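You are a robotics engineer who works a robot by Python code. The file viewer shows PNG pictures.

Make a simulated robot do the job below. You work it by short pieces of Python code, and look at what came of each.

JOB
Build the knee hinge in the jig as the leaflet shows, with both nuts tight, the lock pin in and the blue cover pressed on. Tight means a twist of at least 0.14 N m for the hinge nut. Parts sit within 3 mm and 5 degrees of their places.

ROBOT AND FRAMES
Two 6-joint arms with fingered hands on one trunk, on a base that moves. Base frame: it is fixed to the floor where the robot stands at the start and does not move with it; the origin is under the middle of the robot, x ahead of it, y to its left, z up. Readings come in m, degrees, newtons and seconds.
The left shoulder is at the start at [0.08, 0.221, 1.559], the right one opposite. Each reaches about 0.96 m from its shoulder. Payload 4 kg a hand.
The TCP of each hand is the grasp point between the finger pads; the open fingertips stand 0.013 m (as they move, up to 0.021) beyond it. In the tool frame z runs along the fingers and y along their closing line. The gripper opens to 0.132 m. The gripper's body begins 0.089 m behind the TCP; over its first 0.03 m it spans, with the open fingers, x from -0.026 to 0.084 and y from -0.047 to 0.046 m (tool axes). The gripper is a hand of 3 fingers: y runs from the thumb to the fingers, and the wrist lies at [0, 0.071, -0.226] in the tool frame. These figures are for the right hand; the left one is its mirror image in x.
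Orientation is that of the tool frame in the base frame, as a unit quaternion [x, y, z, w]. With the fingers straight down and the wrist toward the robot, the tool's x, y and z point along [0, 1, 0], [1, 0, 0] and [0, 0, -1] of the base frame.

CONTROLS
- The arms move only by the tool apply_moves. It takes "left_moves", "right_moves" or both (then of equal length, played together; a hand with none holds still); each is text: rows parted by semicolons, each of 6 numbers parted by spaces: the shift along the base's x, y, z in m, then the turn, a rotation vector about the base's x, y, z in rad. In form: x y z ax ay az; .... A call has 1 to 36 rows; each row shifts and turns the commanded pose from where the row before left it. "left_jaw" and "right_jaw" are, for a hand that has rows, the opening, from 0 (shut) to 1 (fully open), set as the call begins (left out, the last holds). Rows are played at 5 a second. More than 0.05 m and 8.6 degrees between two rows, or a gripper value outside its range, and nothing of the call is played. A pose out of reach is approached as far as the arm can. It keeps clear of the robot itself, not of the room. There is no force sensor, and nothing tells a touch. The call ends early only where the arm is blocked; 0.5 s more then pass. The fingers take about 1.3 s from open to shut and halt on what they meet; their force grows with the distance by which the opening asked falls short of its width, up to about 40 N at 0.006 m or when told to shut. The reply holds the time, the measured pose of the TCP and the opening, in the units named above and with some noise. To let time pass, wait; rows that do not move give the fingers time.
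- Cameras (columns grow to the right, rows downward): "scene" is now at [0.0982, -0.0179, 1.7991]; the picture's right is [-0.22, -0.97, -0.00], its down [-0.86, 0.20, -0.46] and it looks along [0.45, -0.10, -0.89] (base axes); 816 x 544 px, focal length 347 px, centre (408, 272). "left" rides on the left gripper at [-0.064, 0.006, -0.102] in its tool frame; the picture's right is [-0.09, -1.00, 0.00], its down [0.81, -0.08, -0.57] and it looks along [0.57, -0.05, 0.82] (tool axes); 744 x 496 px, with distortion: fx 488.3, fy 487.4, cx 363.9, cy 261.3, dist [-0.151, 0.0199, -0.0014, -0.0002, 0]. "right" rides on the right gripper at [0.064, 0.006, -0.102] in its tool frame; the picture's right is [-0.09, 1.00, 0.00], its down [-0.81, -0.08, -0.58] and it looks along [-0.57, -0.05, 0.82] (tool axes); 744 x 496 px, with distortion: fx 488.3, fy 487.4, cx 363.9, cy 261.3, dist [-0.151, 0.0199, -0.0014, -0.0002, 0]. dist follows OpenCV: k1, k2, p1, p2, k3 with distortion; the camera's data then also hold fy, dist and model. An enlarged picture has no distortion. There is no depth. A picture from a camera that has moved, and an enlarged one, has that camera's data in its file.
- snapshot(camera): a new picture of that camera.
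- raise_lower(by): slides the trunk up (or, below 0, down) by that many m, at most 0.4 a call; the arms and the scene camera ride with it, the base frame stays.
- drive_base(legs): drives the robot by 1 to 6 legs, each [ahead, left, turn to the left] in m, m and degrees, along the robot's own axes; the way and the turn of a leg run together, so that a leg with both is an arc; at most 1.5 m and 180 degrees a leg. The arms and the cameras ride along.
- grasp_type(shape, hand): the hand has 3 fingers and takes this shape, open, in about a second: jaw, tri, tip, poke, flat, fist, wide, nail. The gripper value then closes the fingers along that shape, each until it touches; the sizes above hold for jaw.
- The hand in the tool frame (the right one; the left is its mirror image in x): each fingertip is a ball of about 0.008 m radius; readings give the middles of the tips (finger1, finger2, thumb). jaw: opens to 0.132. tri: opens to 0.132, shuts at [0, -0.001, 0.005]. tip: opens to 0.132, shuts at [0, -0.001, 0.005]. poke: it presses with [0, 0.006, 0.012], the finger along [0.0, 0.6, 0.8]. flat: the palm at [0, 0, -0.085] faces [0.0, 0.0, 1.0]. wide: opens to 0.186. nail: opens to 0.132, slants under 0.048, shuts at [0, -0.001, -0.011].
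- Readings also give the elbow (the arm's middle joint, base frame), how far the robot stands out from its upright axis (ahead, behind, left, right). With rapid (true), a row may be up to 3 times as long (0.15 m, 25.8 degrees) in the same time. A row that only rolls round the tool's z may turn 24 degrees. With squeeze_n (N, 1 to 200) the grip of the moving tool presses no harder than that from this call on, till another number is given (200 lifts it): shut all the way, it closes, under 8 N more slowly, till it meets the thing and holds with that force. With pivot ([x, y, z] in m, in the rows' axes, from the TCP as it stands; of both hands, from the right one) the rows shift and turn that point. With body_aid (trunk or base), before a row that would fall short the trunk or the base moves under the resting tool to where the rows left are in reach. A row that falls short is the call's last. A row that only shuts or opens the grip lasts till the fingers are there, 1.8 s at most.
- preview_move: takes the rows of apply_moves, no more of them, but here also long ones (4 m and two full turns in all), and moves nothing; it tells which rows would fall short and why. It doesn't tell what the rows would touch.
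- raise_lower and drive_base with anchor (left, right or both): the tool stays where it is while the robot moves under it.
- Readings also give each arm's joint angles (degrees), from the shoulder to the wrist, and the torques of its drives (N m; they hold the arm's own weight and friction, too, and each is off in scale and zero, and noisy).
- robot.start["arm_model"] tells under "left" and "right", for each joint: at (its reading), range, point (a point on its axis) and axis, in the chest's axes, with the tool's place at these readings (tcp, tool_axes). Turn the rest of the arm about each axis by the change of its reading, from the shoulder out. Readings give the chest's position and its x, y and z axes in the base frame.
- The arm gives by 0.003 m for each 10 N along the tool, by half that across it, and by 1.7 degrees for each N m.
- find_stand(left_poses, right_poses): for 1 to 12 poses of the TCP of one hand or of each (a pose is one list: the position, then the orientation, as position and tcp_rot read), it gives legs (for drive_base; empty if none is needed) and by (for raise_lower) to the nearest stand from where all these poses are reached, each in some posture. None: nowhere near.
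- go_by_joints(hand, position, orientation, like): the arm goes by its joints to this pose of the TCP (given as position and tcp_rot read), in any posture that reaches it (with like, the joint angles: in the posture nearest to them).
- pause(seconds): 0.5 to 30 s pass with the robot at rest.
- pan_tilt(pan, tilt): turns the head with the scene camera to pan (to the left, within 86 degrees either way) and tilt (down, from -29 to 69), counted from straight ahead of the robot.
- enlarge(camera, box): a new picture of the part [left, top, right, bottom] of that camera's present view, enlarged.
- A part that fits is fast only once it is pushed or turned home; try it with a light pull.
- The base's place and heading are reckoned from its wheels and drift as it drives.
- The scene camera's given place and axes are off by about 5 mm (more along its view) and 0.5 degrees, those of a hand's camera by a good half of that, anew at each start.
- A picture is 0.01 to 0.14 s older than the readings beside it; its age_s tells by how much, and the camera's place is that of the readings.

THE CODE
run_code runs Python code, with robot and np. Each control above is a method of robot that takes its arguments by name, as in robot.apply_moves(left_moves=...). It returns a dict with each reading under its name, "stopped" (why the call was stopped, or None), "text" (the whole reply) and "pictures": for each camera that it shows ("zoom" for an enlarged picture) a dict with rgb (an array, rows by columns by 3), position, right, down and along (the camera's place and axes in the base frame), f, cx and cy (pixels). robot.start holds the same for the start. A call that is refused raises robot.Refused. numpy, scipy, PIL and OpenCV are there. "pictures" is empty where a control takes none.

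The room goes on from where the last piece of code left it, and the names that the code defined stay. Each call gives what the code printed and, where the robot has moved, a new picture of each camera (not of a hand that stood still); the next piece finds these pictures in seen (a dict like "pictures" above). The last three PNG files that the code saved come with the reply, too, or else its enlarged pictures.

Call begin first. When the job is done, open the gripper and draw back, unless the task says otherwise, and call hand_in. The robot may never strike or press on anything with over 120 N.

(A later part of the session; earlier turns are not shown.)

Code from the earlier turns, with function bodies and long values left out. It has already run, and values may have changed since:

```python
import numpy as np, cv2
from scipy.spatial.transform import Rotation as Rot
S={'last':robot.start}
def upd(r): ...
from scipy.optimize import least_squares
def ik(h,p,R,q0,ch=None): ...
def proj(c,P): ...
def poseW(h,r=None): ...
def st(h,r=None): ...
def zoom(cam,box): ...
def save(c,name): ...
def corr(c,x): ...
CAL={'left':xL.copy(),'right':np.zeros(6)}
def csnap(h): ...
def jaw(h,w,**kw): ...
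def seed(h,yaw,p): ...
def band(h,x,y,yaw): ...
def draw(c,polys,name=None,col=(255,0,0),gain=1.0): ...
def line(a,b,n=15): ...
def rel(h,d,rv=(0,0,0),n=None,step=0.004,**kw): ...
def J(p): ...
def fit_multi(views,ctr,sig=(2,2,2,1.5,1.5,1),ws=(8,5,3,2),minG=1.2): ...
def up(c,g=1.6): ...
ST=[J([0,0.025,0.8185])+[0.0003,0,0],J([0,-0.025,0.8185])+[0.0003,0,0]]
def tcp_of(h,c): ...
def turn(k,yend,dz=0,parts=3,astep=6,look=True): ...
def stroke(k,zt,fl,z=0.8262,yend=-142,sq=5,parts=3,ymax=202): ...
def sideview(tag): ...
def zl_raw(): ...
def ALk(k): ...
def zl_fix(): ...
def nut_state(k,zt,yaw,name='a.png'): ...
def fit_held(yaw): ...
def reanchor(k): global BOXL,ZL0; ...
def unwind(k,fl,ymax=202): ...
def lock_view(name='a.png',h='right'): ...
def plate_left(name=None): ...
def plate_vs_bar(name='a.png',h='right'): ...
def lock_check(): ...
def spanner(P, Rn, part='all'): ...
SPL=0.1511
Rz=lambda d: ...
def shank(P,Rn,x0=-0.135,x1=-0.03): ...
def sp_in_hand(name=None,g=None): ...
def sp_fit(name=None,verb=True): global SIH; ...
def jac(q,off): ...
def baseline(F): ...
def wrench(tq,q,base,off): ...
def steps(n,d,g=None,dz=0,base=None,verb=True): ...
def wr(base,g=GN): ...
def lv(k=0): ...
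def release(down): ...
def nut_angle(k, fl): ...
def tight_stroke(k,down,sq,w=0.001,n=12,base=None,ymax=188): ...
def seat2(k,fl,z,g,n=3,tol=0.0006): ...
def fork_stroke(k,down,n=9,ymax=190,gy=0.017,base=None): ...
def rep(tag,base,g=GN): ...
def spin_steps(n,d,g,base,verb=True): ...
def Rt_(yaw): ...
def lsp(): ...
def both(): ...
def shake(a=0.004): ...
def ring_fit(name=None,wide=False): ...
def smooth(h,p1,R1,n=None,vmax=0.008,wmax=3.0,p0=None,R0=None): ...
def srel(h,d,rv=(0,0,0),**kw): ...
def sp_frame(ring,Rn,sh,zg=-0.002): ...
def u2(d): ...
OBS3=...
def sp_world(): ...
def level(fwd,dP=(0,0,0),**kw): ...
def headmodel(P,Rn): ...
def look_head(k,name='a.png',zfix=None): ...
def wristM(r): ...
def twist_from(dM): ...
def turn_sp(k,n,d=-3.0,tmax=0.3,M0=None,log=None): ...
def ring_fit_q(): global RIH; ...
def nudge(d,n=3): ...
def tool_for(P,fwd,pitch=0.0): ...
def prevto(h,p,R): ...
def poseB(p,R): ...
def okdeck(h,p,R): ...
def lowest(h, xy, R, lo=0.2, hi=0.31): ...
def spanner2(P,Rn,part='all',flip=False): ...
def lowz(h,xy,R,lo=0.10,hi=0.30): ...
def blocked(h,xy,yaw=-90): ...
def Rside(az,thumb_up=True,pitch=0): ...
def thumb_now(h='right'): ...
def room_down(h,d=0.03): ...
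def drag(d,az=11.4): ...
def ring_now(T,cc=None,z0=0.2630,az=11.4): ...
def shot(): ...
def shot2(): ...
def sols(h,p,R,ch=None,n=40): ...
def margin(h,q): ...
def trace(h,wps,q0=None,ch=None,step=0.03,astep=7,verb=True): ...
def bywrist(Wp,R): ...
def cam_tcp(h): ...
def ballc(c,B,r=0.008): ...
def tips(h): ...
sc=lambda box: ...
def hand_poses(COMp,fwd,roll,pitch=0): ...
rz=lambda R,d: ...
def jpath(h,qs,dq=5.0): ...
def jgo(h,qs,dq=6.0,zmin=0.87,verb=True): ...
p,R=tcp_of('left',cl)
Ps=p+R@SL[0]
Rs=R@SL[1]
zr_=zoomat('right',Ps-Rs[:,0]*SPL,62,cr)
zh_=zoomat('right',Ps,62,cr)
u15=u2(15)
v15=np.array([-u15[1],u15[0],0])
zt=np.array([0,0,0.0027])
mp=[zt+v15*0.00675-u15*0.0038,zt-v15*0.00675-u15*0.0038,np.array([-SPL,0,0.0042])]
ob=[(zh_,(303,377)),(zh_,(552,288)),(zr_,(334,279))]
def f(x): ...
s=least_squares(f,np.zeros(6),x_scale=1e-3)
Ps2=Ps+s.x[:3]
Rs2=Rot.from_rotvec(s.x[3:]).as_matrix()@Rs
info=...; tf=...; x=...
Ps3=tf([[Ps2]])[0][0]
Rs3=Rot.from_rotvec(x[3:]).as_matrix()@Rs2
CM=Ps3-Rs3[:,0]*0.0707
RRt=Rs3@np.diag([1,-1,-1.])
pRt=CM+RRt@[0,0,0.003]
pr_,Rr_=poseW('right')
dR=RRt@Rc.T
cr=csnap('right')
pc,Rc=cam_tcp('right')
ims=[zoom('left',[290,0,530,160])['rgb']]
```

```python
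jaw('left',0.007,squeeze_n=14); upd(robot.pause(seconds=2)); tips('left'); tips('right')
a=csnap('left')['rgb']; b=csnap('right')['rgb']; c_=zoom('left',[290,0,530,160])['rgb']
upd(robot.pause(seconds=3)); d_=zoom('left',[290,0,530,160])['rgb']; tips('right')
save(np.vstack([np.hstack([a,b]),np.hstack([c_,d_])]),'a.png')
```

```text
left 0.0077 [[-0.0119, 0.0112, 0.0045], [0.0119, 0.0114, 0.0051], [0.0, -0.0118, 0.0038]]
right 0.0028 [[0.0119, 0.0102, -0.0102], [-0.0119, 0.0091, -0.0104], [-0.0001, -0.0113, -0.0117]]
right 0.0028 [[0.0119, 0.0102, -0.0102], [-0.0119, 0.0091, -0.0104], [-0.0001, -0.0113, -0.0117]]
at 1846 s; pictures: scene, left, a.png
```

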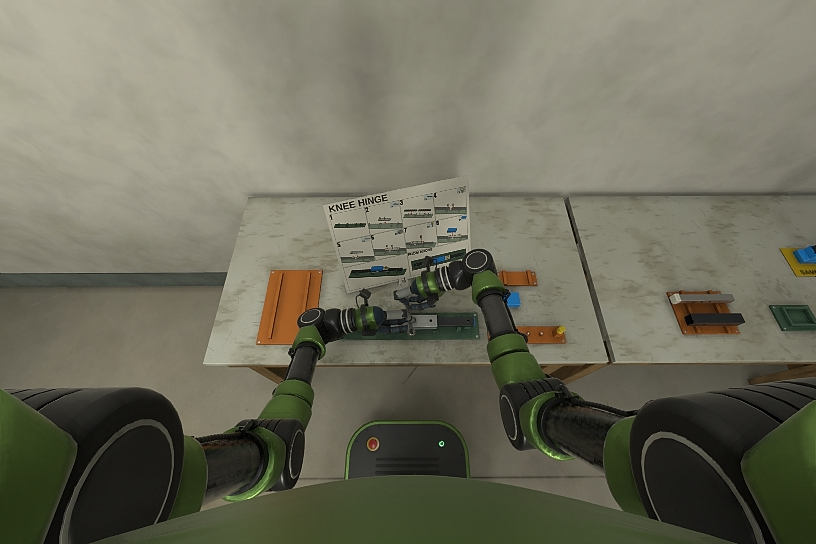

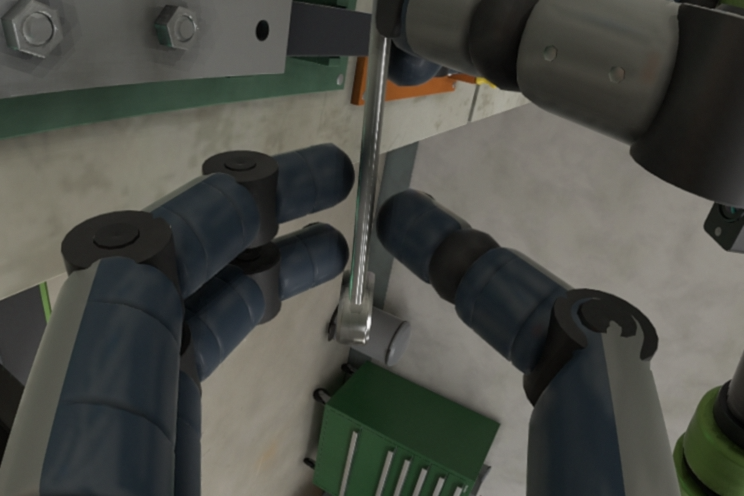

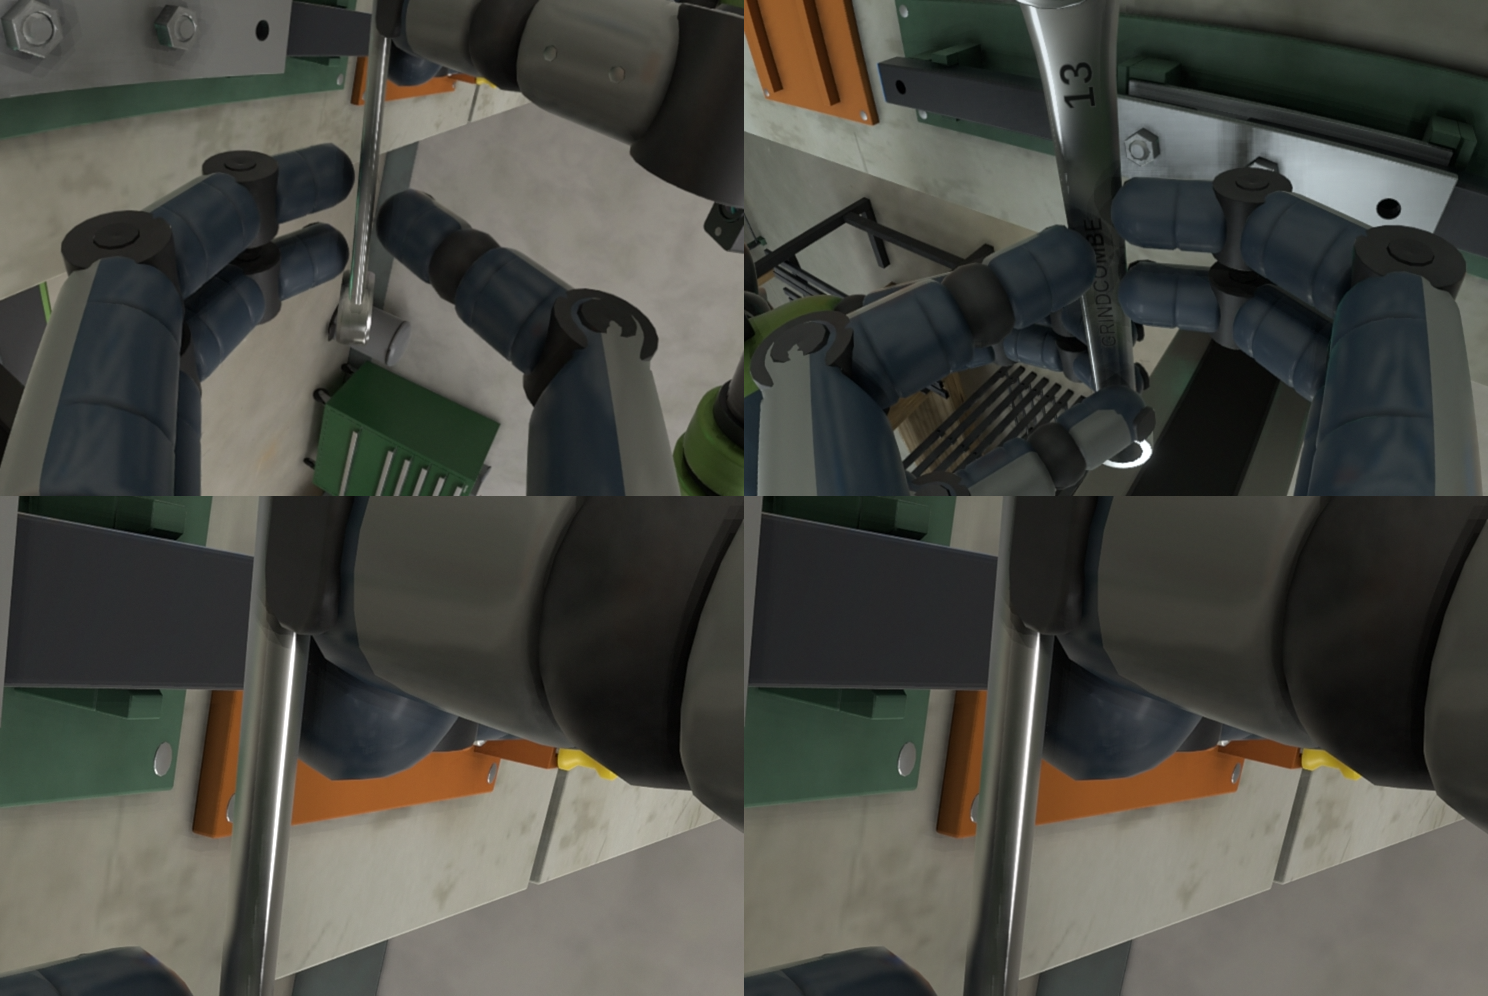

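```python
jaw('left',0.0,squeeze_n=20); upd(robot.pause(seconds=0.7)); tips('left'); tips('right')
jaw('right',0.018,squeeze_n=14); upd(robot.pause(seconds=0.5)); tips('left')
rel('right',Rc@[0,0.0,0.002],n=4); upd(robot.pause(seconds=0.5)); pc,Rc=cam_tcp('right'); print('COM in the right tool',(Rc.T@(CM-pc)*1000).round(1))
ims=[zoom('left',[290,0,530,160])['rgb']]
for sq in (5,14):
    jaw('right',0.0,squeeze_n=sq); upd(robot.pause(seconds=0.8)); tips('right'); ims.append(zoom('left',[290,0,530,160])['rgb'])
tips('left'); ims.append(zoom('right',[240,160,480,320])['rgb']); save(np.vstack([np.hstack(ims[:2]),np.hstack(ims[2:])]),'a.png')
```

```text
left 0.0029 [[-0.011, 0.0071, 0.0038], [0.0119, 0.0076, 0.0046], [0.0006, -0.0071, 0.0031]]
right 0.0028 [[0.0119, 0.0102, -0.0102], [-0.0119, 0.0091, -0.0104], [-0.0001, -0.0113, -0.0117]]
left 0.0029 [[-0.0119, 0.0091, 0.0049], [0.0119, 0.0076, 0.0046], [0.0006, -0.0071, 0.0031]]
COM in the right tool [ 0.4 -1.8 -6.7]
right 0.0013 [[0.0114, 0.0068, -0.0121], [-0.0122, 0.0112, -0.0101], [0.0001, -0.0106, -0.0112]]
right 0.0003 [[0.0124, 0.0016, -0.0143], [-0.0122, 0.0112, -0.0101], [-0.0004, -0.0103, -0.0115]]
left 0.0029 [[-0.0127, 0.0076, 0.0041], [0.0114, 0.0075, 0.0046], [0.0006, -0.0071, 0.0031]]
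at 1855 s; pictures: scene, left, a.png
```

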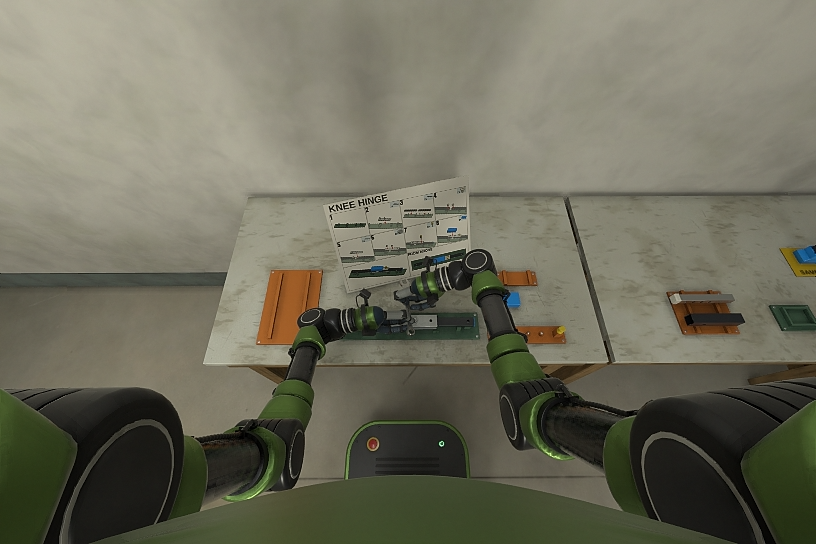

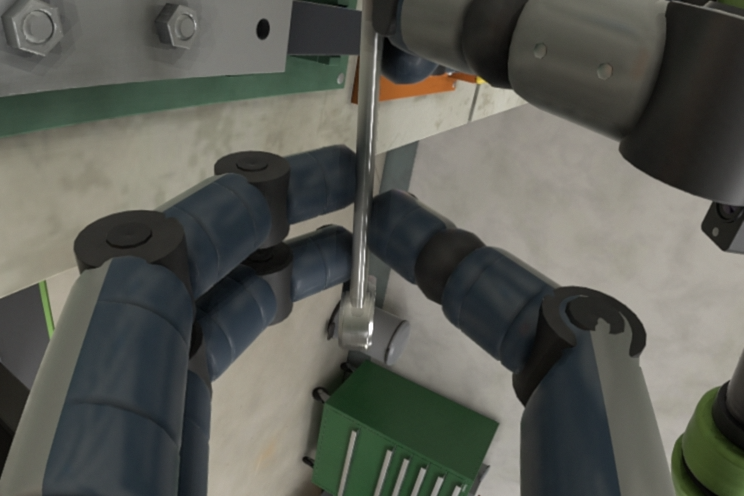

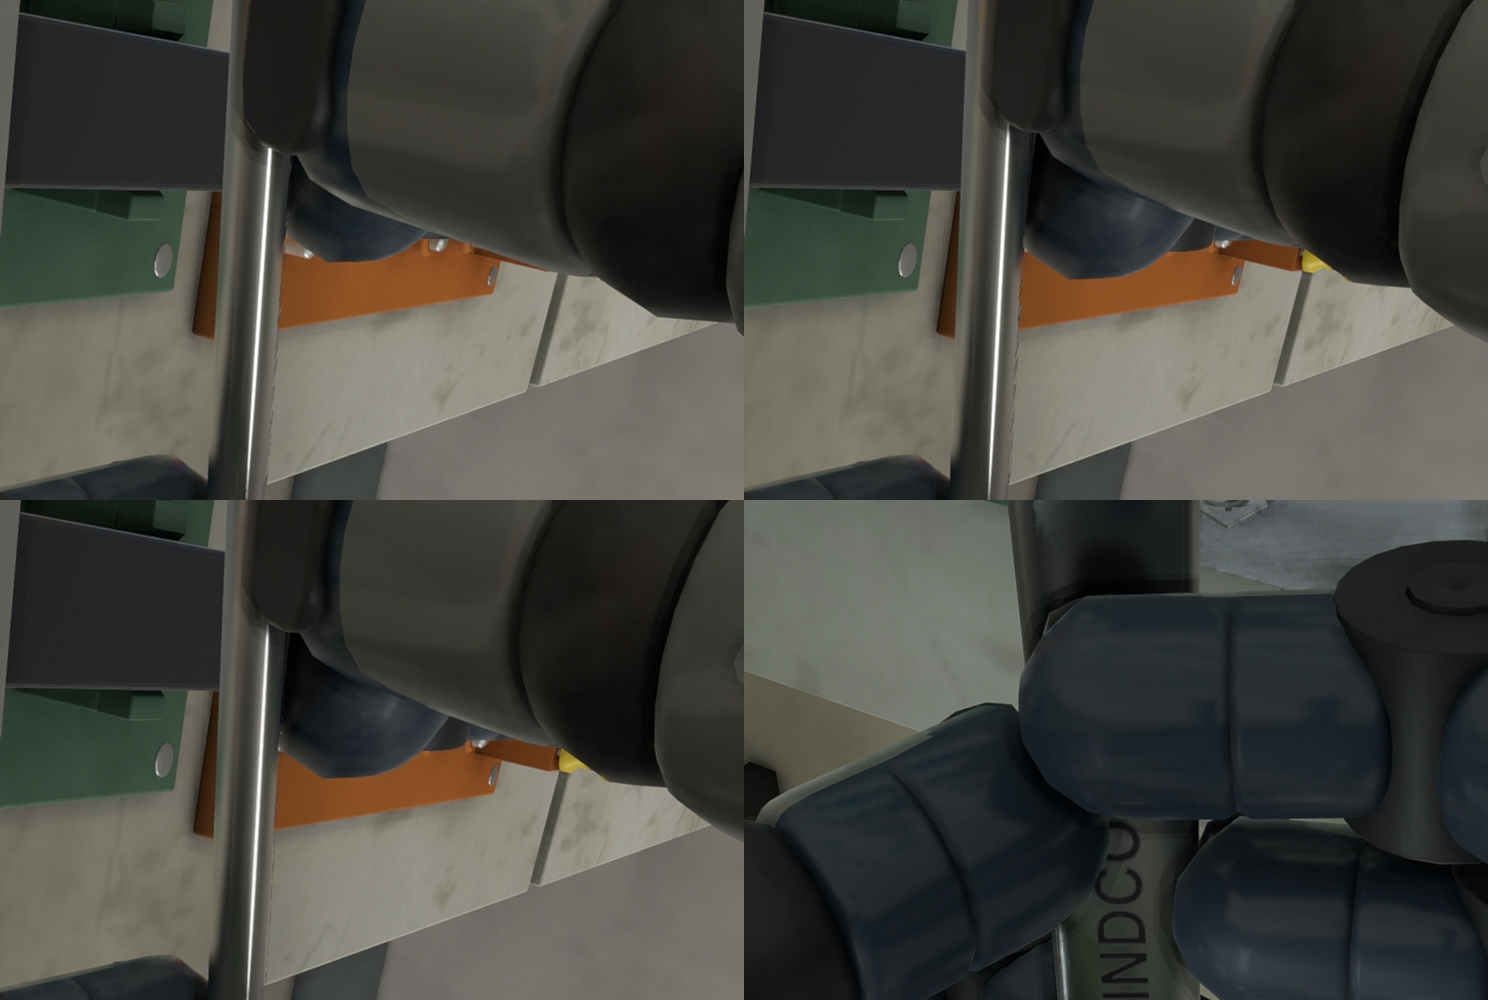

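```python
jaw('right',0.02,squeeze_n=14); upd(robot.pause(seconds=1.0)); tips('left'); tips('right')
cl=csnap('left'); p,R=tcp_of('left',cl); zl=corr(zoom('left',[290,0,530,160]),CAL['left']); zl2=corr(zoom('left',[290,240,440,340]),CAL['left'])
pc,Rc=cam_tcp('right')
marks=[line(pc+Rc@[x_,y_,-0.004],pc+Rc@[x_,y_,0],2) for x_,y_ in ((0,-0.012),(-0.012,0.012),(-0.012,0),(-0.03,0))]
save(np.hstack([draw(zl,marks,gain=1.6),up(zl2,1.3)[::-1,::-1]]),'a.png')
```

```text
left 0.0032 [[-0.0127, 0.0076, 0.0041], [0.0114, 0.0075, 0.0046], [0.0006, -0.0071, 0.0031]]
right 0.0199 [[0.0122, 0.0174, -0.011], [-0.0128, 0.019, -0.0107], [0.0005, -0.0191, -0.0117]]
at 1857 s; pictures: scene, right, a.png
```

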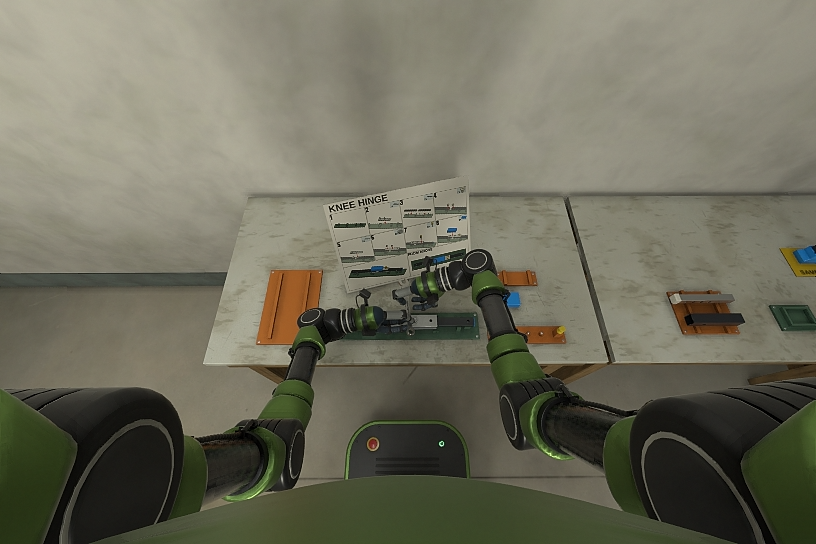

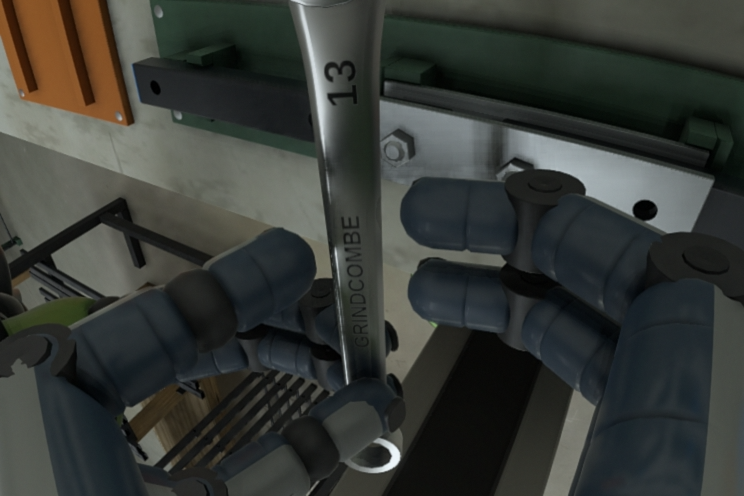

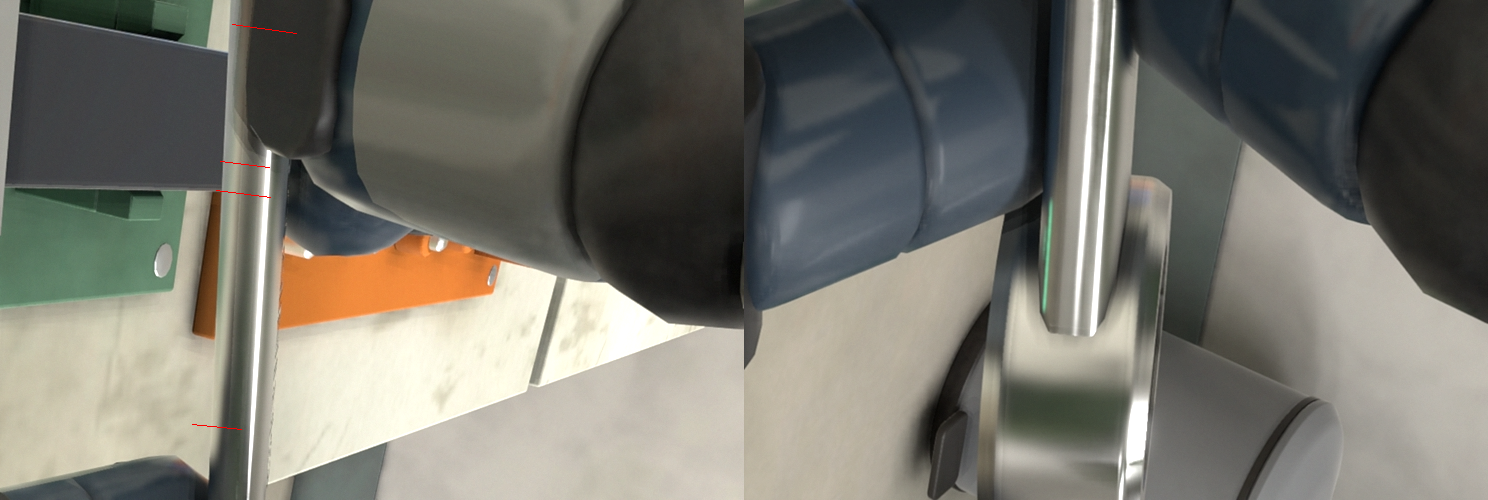

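```python
def lview():
    zl=corr(zoom('left',[290,0,530,160]),CAL['left']); pc,Rc=cam_tcp('right')
    marks=[line(pc+Rc@[x_,y_,-0.004],pc+Rc@[x_,y_,0],2) for x_,y_ in ((0,-0.012),(-0.012,0.012),(-0.012,0),(-0.03,0))]
    return draw(zl,marks,gain=1.6)
rel('right',Rc@[0,0,0.0015],Rc@[0,-3.0,1.5],n=6); upd(robot.pause(seconds=0.7)); pc,Rc=cam_tcp('right'); ims=[lview()]
jaw('right',0.015); upd(robot.pause(seconds=0.5)); ims.append(lview()); tips('right')
save(np.hstack(ims),'a.png')
```

```text
right 0.0148 [[0.0118, 0.0152, -0.0107], [-0.0113, 0.0147, -0.0108], [0.0003, -0.0162, -0.0116]]
at 1861 s; pictures: scene, right, a.png
```

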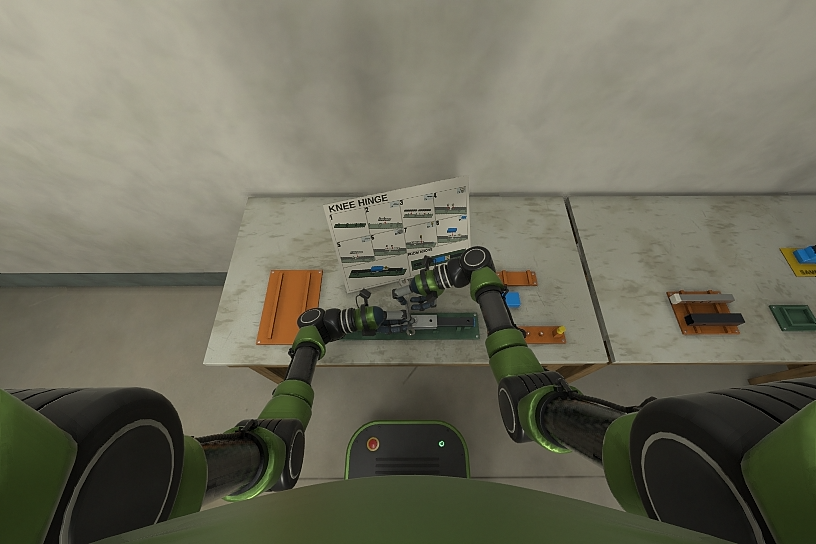

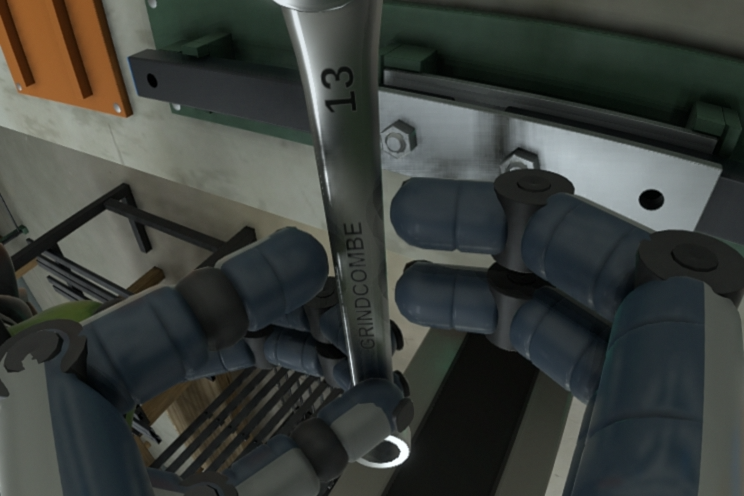

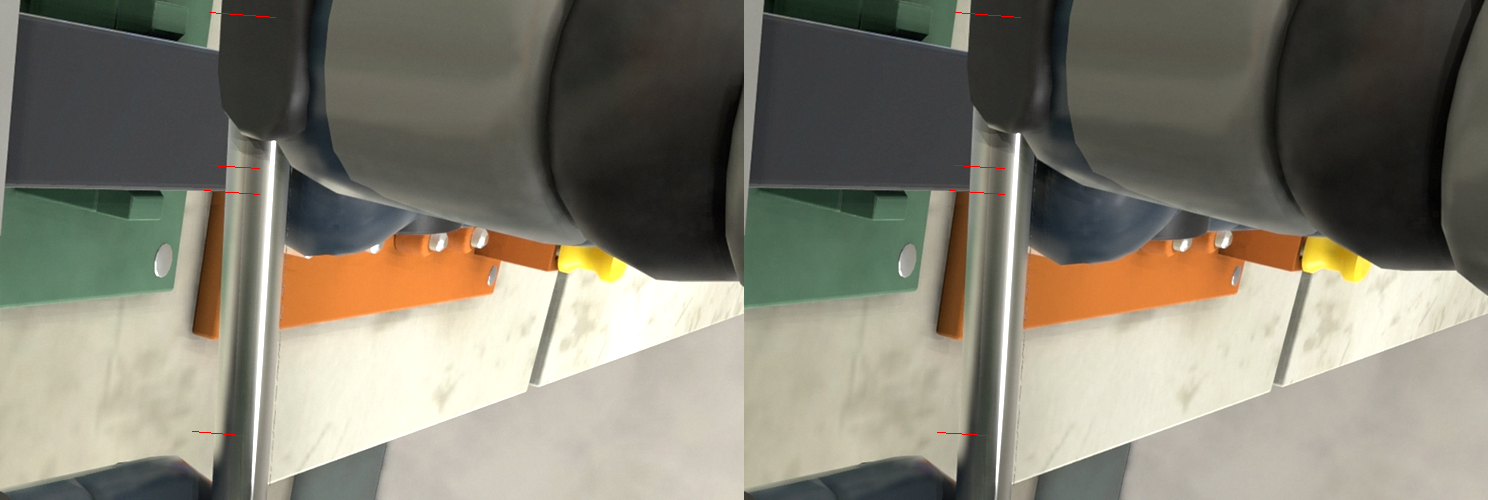

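```python
ims=[]
for sq in (5,9,14):
    jaw('right',0.0,squeeze_n=sq); upd(robot.pause(seconds=0.8)); tips('right'); ims.append(lview())
tips('left'); ims.append(zoom('right',[240,160,480,320])['rgb']); save(np.vstack([np.hstack(ims[:2]),np.hstack(ims[2:])]),'a.png')
```

```text
right 0.0038 [[0.0113, 0.0099, -0.0107], [-0.0122, 0.01, -0.0098], [-0.0003, -0.0112, -0.0117]]
right 0.0041 [[0.0113, 0.0099, -0.0107], [-0.0122, 0.01, -0.0098], [-0.0003, -0.0112, -0.0117]]
right 0.0039 [[0.0113, 0.0099, -0.0107], [-0.0122, 0.01, -0.0098], [-0.0003, -0.0112, -0.0117]]
left 0.0017 [[-0.0127, 0.0076, 0.0041], [0.0125, 0.0074, 0.0048], [-0.0001, -0.0082, 0.0038]]
at 1866 s; pictures: scene, right, a.png
```

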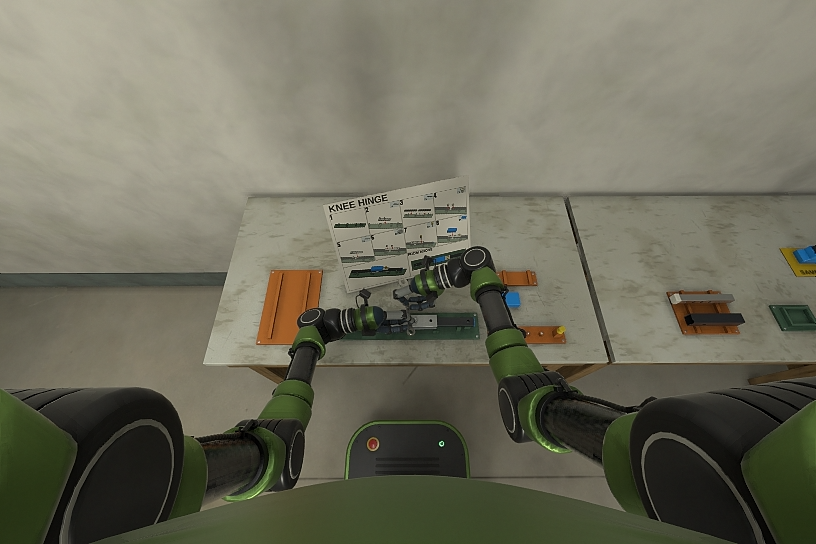

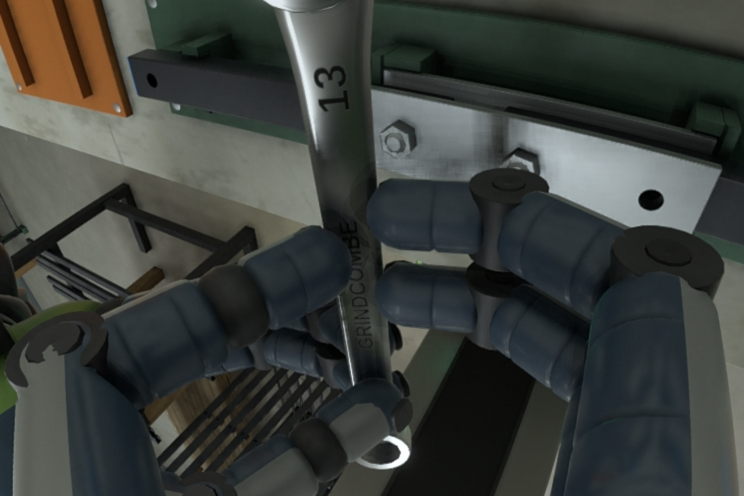

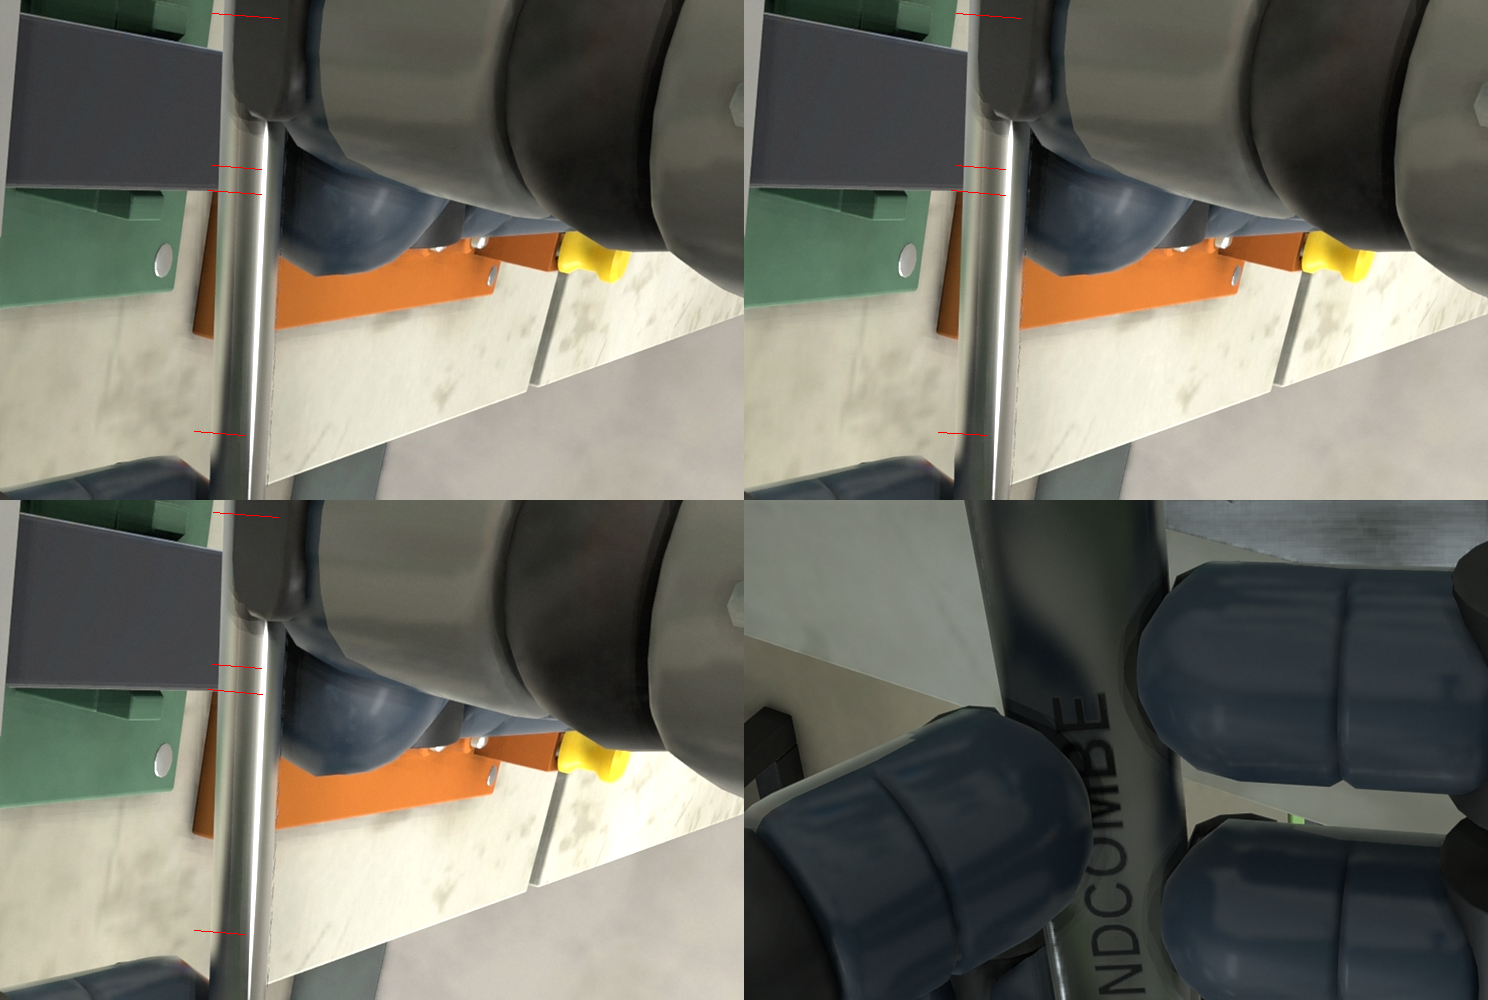

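```python
jaw('left',0.008,squeeze_n=14); upd(robot.pause(seconds=2)); tips('left'); tips('right'); a=lview()
upd(robot.pause(seconds=2)); b=lview(); save(np.hstack([a,b]),'a.png')
ft=S['last']['right_fingertips']
if S['last']['right_width']>0.002 and ft[0][1]>0.008 and ft[1][1]>0.008:
    jaw('left',0.024); tips('right'); pl,Rl=poseW('left'); smooth('left',pl+Rl@[0.004,0,-0.045],Rl,vmax=0.005); tips('right'); print(S['ok'])
    upd(robot.pause(seconds=0.5)); o=ring_fit('b.png',wide=True)
```

```text
left 0.0065 [[-0.0122, 0.0111, 0.0051], [0.0114, 0.0093, 0.0049], [-0.0001, -0.0107, 0.0043]]
right 0.0039 [[0.0113, 0.0099, -0.0107], [-0.0122, 0.01, -0.0098], [-0.0003, -0.0112, -0.0117]]
right 0.0039 [[0.0113, 0.0099, -0.0107], [-0.012, 0.0101, -0.0113], [0.0, -0.0113, -0.0106]]
right 0.0028 [[0.0113, 0.0099, -0.0107], [-0.0122, 0.0094, -0.01], [0.0, -0.0112, -0.0121]]
True
  ring [-83.68  -1.06  -6.55] n [ 1.4 -5. ] 0.99 shank y -1.00 w 0.0028 [[0.0113, 0.0099, -0.0107], [-0.0122, 0.0094, -0.01], [0.0, -0.0112, -0.0121]]
at 1875 s; pictures: scene, left, a.png, b.png
```

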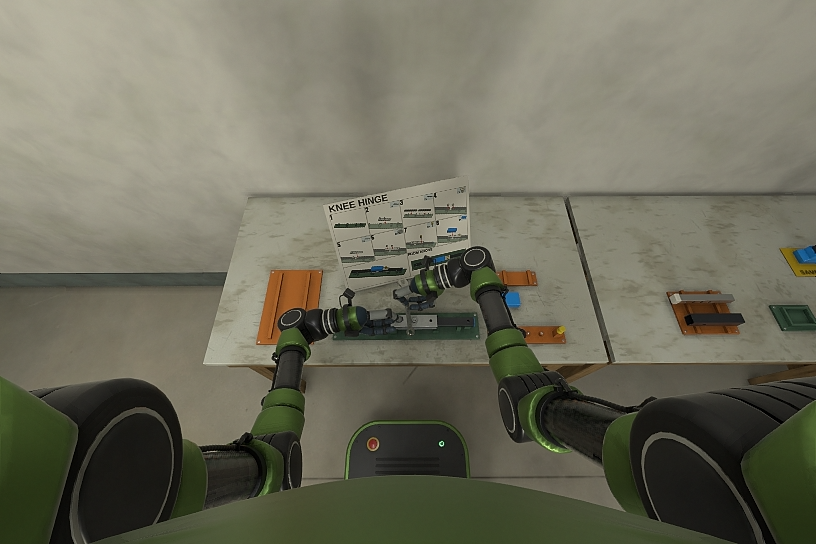

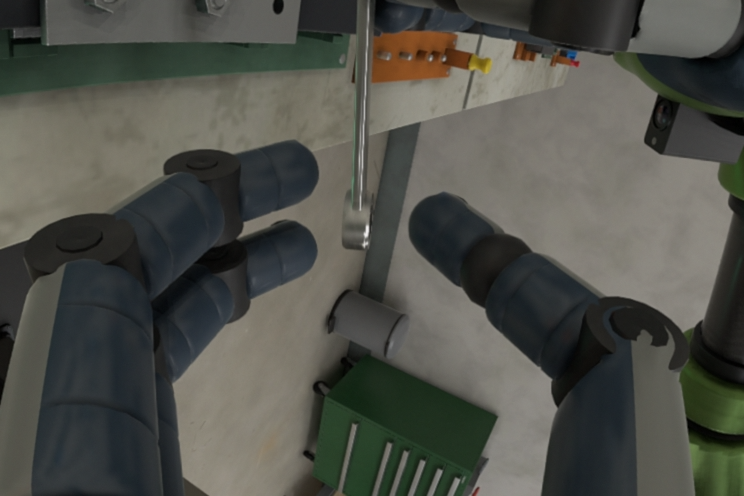

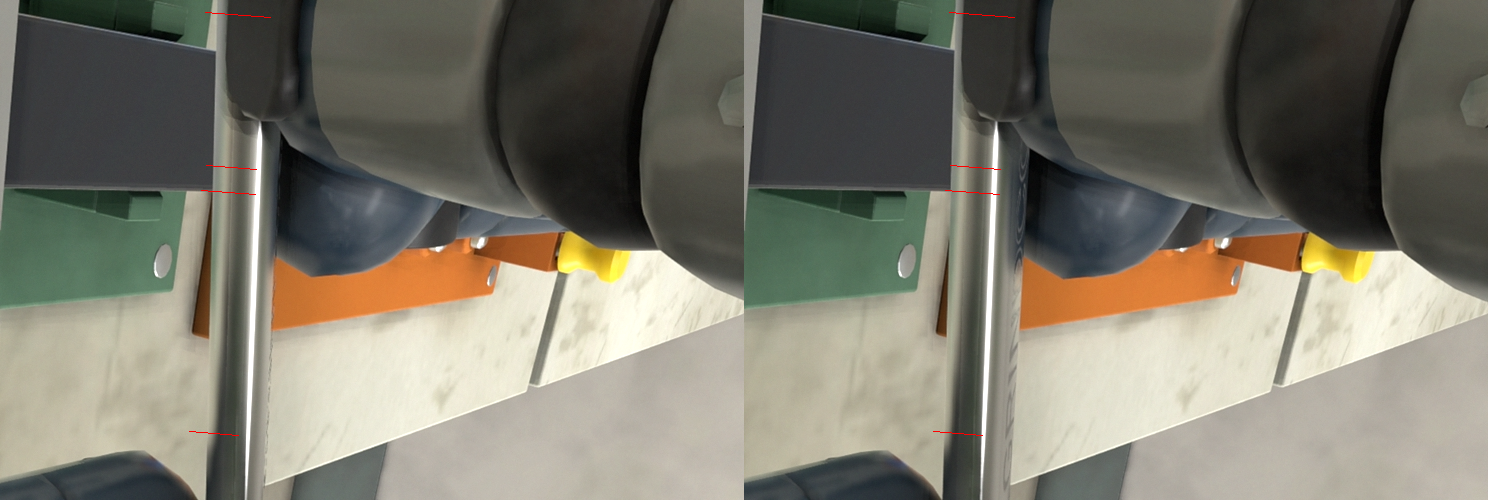

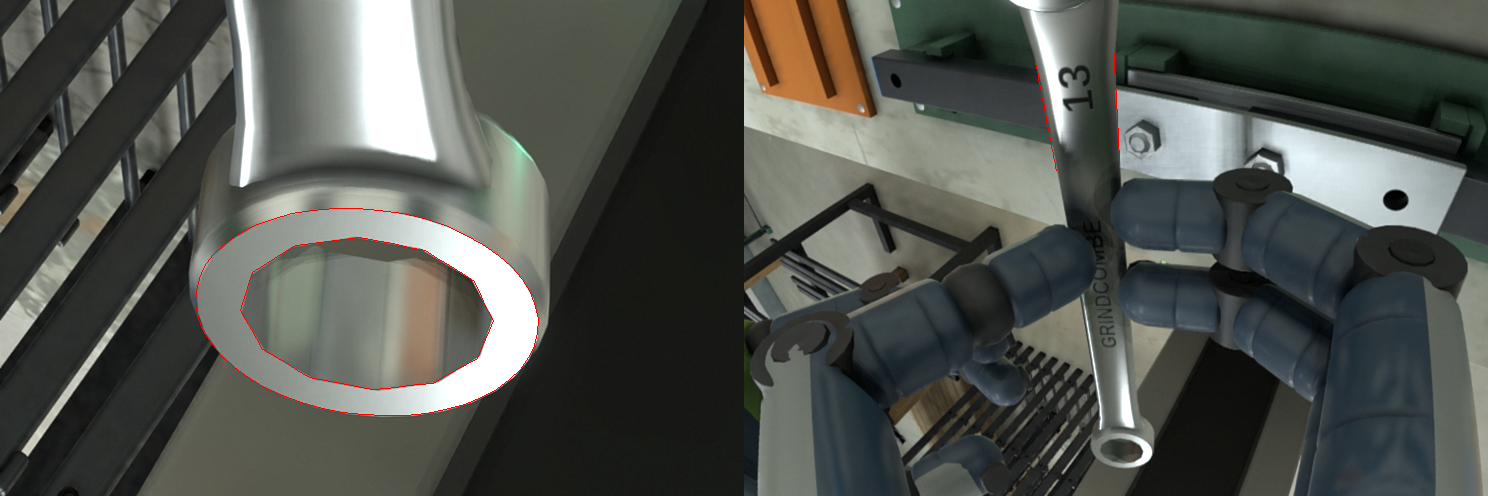

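```python
pl,Rl=poseW('left'); smooth('left',pl+[-0.02,0.07,0.04],Rl,vmax=0.012)
smooth('right',[0.50,-0.07,0.875],-82,vmax=0.005,wmax=2); o=ring_fit_q(); print(o[0]*1000,np.degrees(o[1][:2,2])); tips('right')
jaw('left',0.05,squeeze_n=14)
qq=sols('left',OBS3[0],OBS3[1],n=12); print([q.round(0) for q in qq]); st('left')
qO=[q for q in qq if q[5]<0 and q[6]<0][0]
rows,F=jpath('left',[[25,-12,0,100,62,-85,-15],[15,-18,0,110,20,-80,-80],qO],dq=5)
for p,R,pts in F[::4]: print(p.round(3),'z',R[:,2].round(2))
for hh in (6.4,-20,-54,-72,-90,-110,-120):
    T=ST[1]+u2(hh)*0.068; print(hh,band('right',T[0],T[1],hh+90))
```

```text
[-81.9038  -0.2792  -4.2756] [-1.3849 -1.4048]
right 0.0028 [[0.0113, 0.0099, -0.0107], [-0.0122, 0.0094, -0.01], [0.0, -0.0112, -0.0121]]
[array([-25., -24.,   0., 121., 151.,  68.,  63.]), array([ -25.,  -24.,    0.,  121.,  -29.,  -68., -117.])]
left p [0.3916 0.1041 0.9651] yaw 97.9 z [ 0.122 -0.855 -0.503] w 0.0509 q [22.1, -8.5, 0.0, 80.9, 95.4, -106.0, 74.1] t 1883.7
[0.389 0.106 0.965] z [ 0.12 -0.86 -0.5 ]
[0.432 0.129 0.956] z [ 0.38 -0.72 -0.59]
[0.471 0.158 0.962] z [ 0.61 -0.56 -0.56]
[0.502 0.185 0.982] z [ 0.78 -0.43 -0.45]
[0.523 0.207 1.012] z [ 0.89 -0.36 -0.29]
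[0.521 0.201 1.025] z [ 0.89 -0.42 -0.19]
[0.497 0.176 1.013] z [ 0.79 -0.57 -0.21]
[0.463 0.157 0.992] z [ 0.63 -0.71 -0.32]
[0.421 0.143 0.965] z [ 0.39 -0.75 -0.53]
[0.382 0.124 0.944] z [ 0.13 -0.59 -0.8 ]
[0.364 0.129 0.952] z [ 0.06 -0.25 -0.97]
6.4 (np.float64(0.53), np.float64(0.72))
-20 (np.float64(0.62), np.float64(0.72))
-54 (np.float64(0.68), np.float64(0.73))
-72 (np.float64(0.69), np.float64(0.75))
-90 (np.float64(0.7), np.float64(0.77))
-110 (np.float64(0.68), np.float64(0.8))
-120 (np.float64(0.65), np.float64(0.81))
at 1884 s; pictures: scene, right, left, 3377_zoom.png
```

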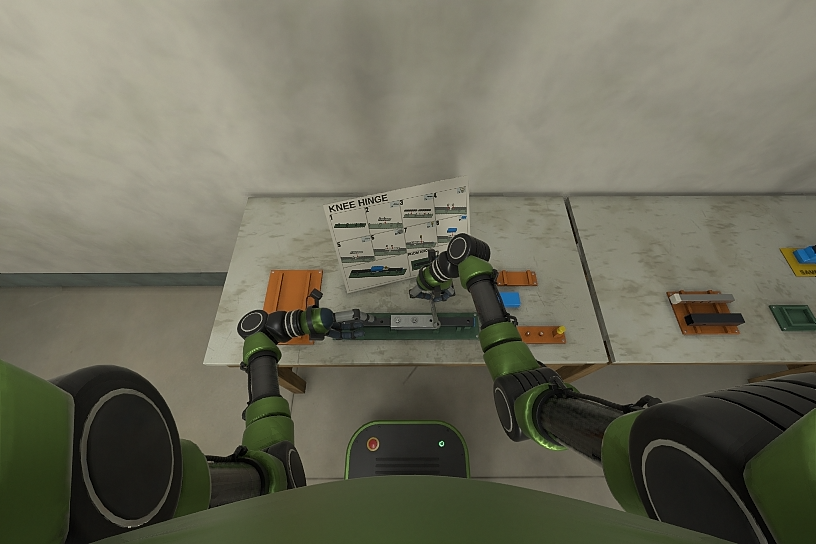

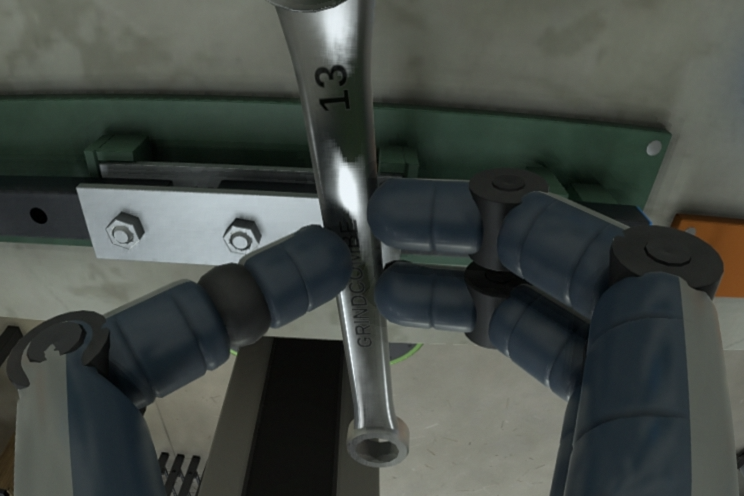

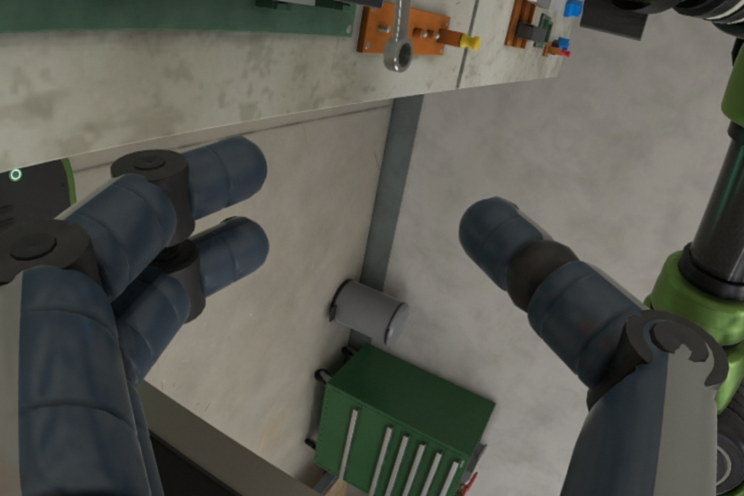

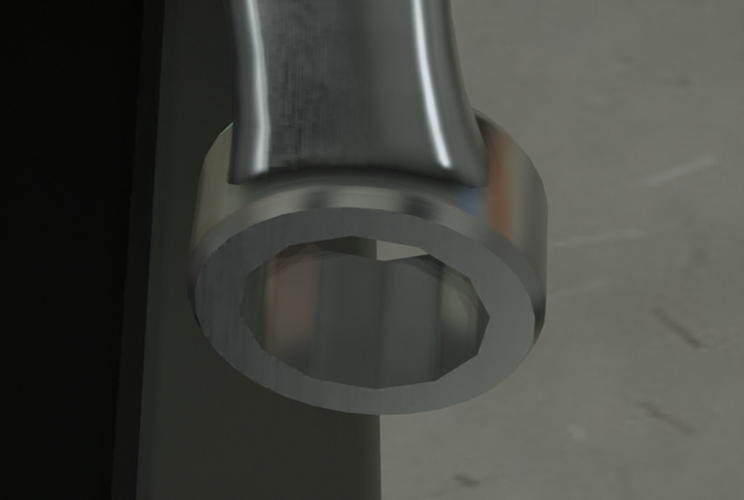

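```python
jgo('left',[[25,-12,0,100,62,-85,-15],[15,-18,0,110,20,-80,-80],qO],dq=5); smooth('left',*OBS3); st('left')
RIH=np.array([-0.0837,-0.001,-0.0065]); o=ring_fit('b.png',wide=True); RIH=o[0]; RNH=o[1]; SIH=sp_frame(*o,zg=-0.0027); print(SIH)
for dz in (0.695,0.705,0.715):
    ch=(np.array([0.002,0,0.812+dz]),np.eye(3)); out=[]; q=seed('right',96,[0.53,0])
    for hh,back in ((6.4,0.022),(6.4,0),(-20,0),(-40,0),(-54,0),(-72,0),(-85,0),(-100,0),(-115,0)):
        p_,R_=tool_for(np.array([ST[1][0],ST[1][1],0.814])+u2(hh+15)*back,hh+180,1.5); q,e=ik('right',p_,R_,q,ch); out.append((hh,int(q[3]),int(q[5]),round(e*1000,1)))
    print(dz,out)
```

```text
rows 41 min z 0.943 max X 0.529 Y 0.106 0.214
left p [0.364  0.1328 0.9582] yaw -150.2 z [ 0.084 -0.15  -0.985] w 0.0509 q [-24.3, -25.1, 0.0, 121.9, -29.0, -67.2, -117.7] t 1896.0
  ring [-84.06  -1.45  -6.49] n [ 1.6 -5.3] 0.95 shank y -0.84 w 0.0032 [[0.0113, 0.0099, -0.0107], [-0.0122, 0.0094, -0.01], [0.0, -0.0112, -0.0121]]
(array([ 0.067 , -0.0007, -0.003 ]), array([[ 1.    ,  0.0056, -0.0043],
       [ 0.0052, -0.9956, -0.0933],
       [-0.0048,  0.0932, -0.9956]]))
0.695 [(6.4, 17, -83, np.float64(0.0)), (6.4, 36, -90, np.float64(0.0)), (-20, 25, -97, np.float64(0.0)), (-40, 25, -103, np.float64(0.0)), (-54, 31, -108, np.float64(0.0)), (-72, 40, -113, np.float64(0.0)), (-85, 46, -114, np.float64(1.5)), (-100, 54, -114, np.float64(1.6)), (-115, 61, -112, np.float64(0.0))]
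0.705 [(6.4, 12, -80, np.float64(4.7)), (6.4, 2, -76, np.float64(6.0)), (-20, 12, -90, np.float64(1.3)), (-40, 12, -95, np.float64(1.2)), (-54, 2, -92, np.float64(0.4)), (-72, 2, -94, np.float64(9.4)), (-85, 2, -93, np.float64(18.6)), (-100, 2, -92, np.float64(31.4)), (-115, 2, -89, np.float64(46.1))]
0.715 [(6.4, 12, -79, np.float64(10.3)), (6.4, 2, -75, np.float64(0.3)), (-20, 12, -89, np.float64(6.8)), (-40, 12, -94, np.float64(6.7)), (-54, 12, -96, np.float64(2.9)), (-72, 2, -92, np.float64(3.9)), (-85, 2, -92, np.float64(12.9)), (-100, 2, -91, np.float64(25.6)), (-115, 2, -88, np.float64(40.2))]
at 1896 s; pictures: scene, left, b.png
```

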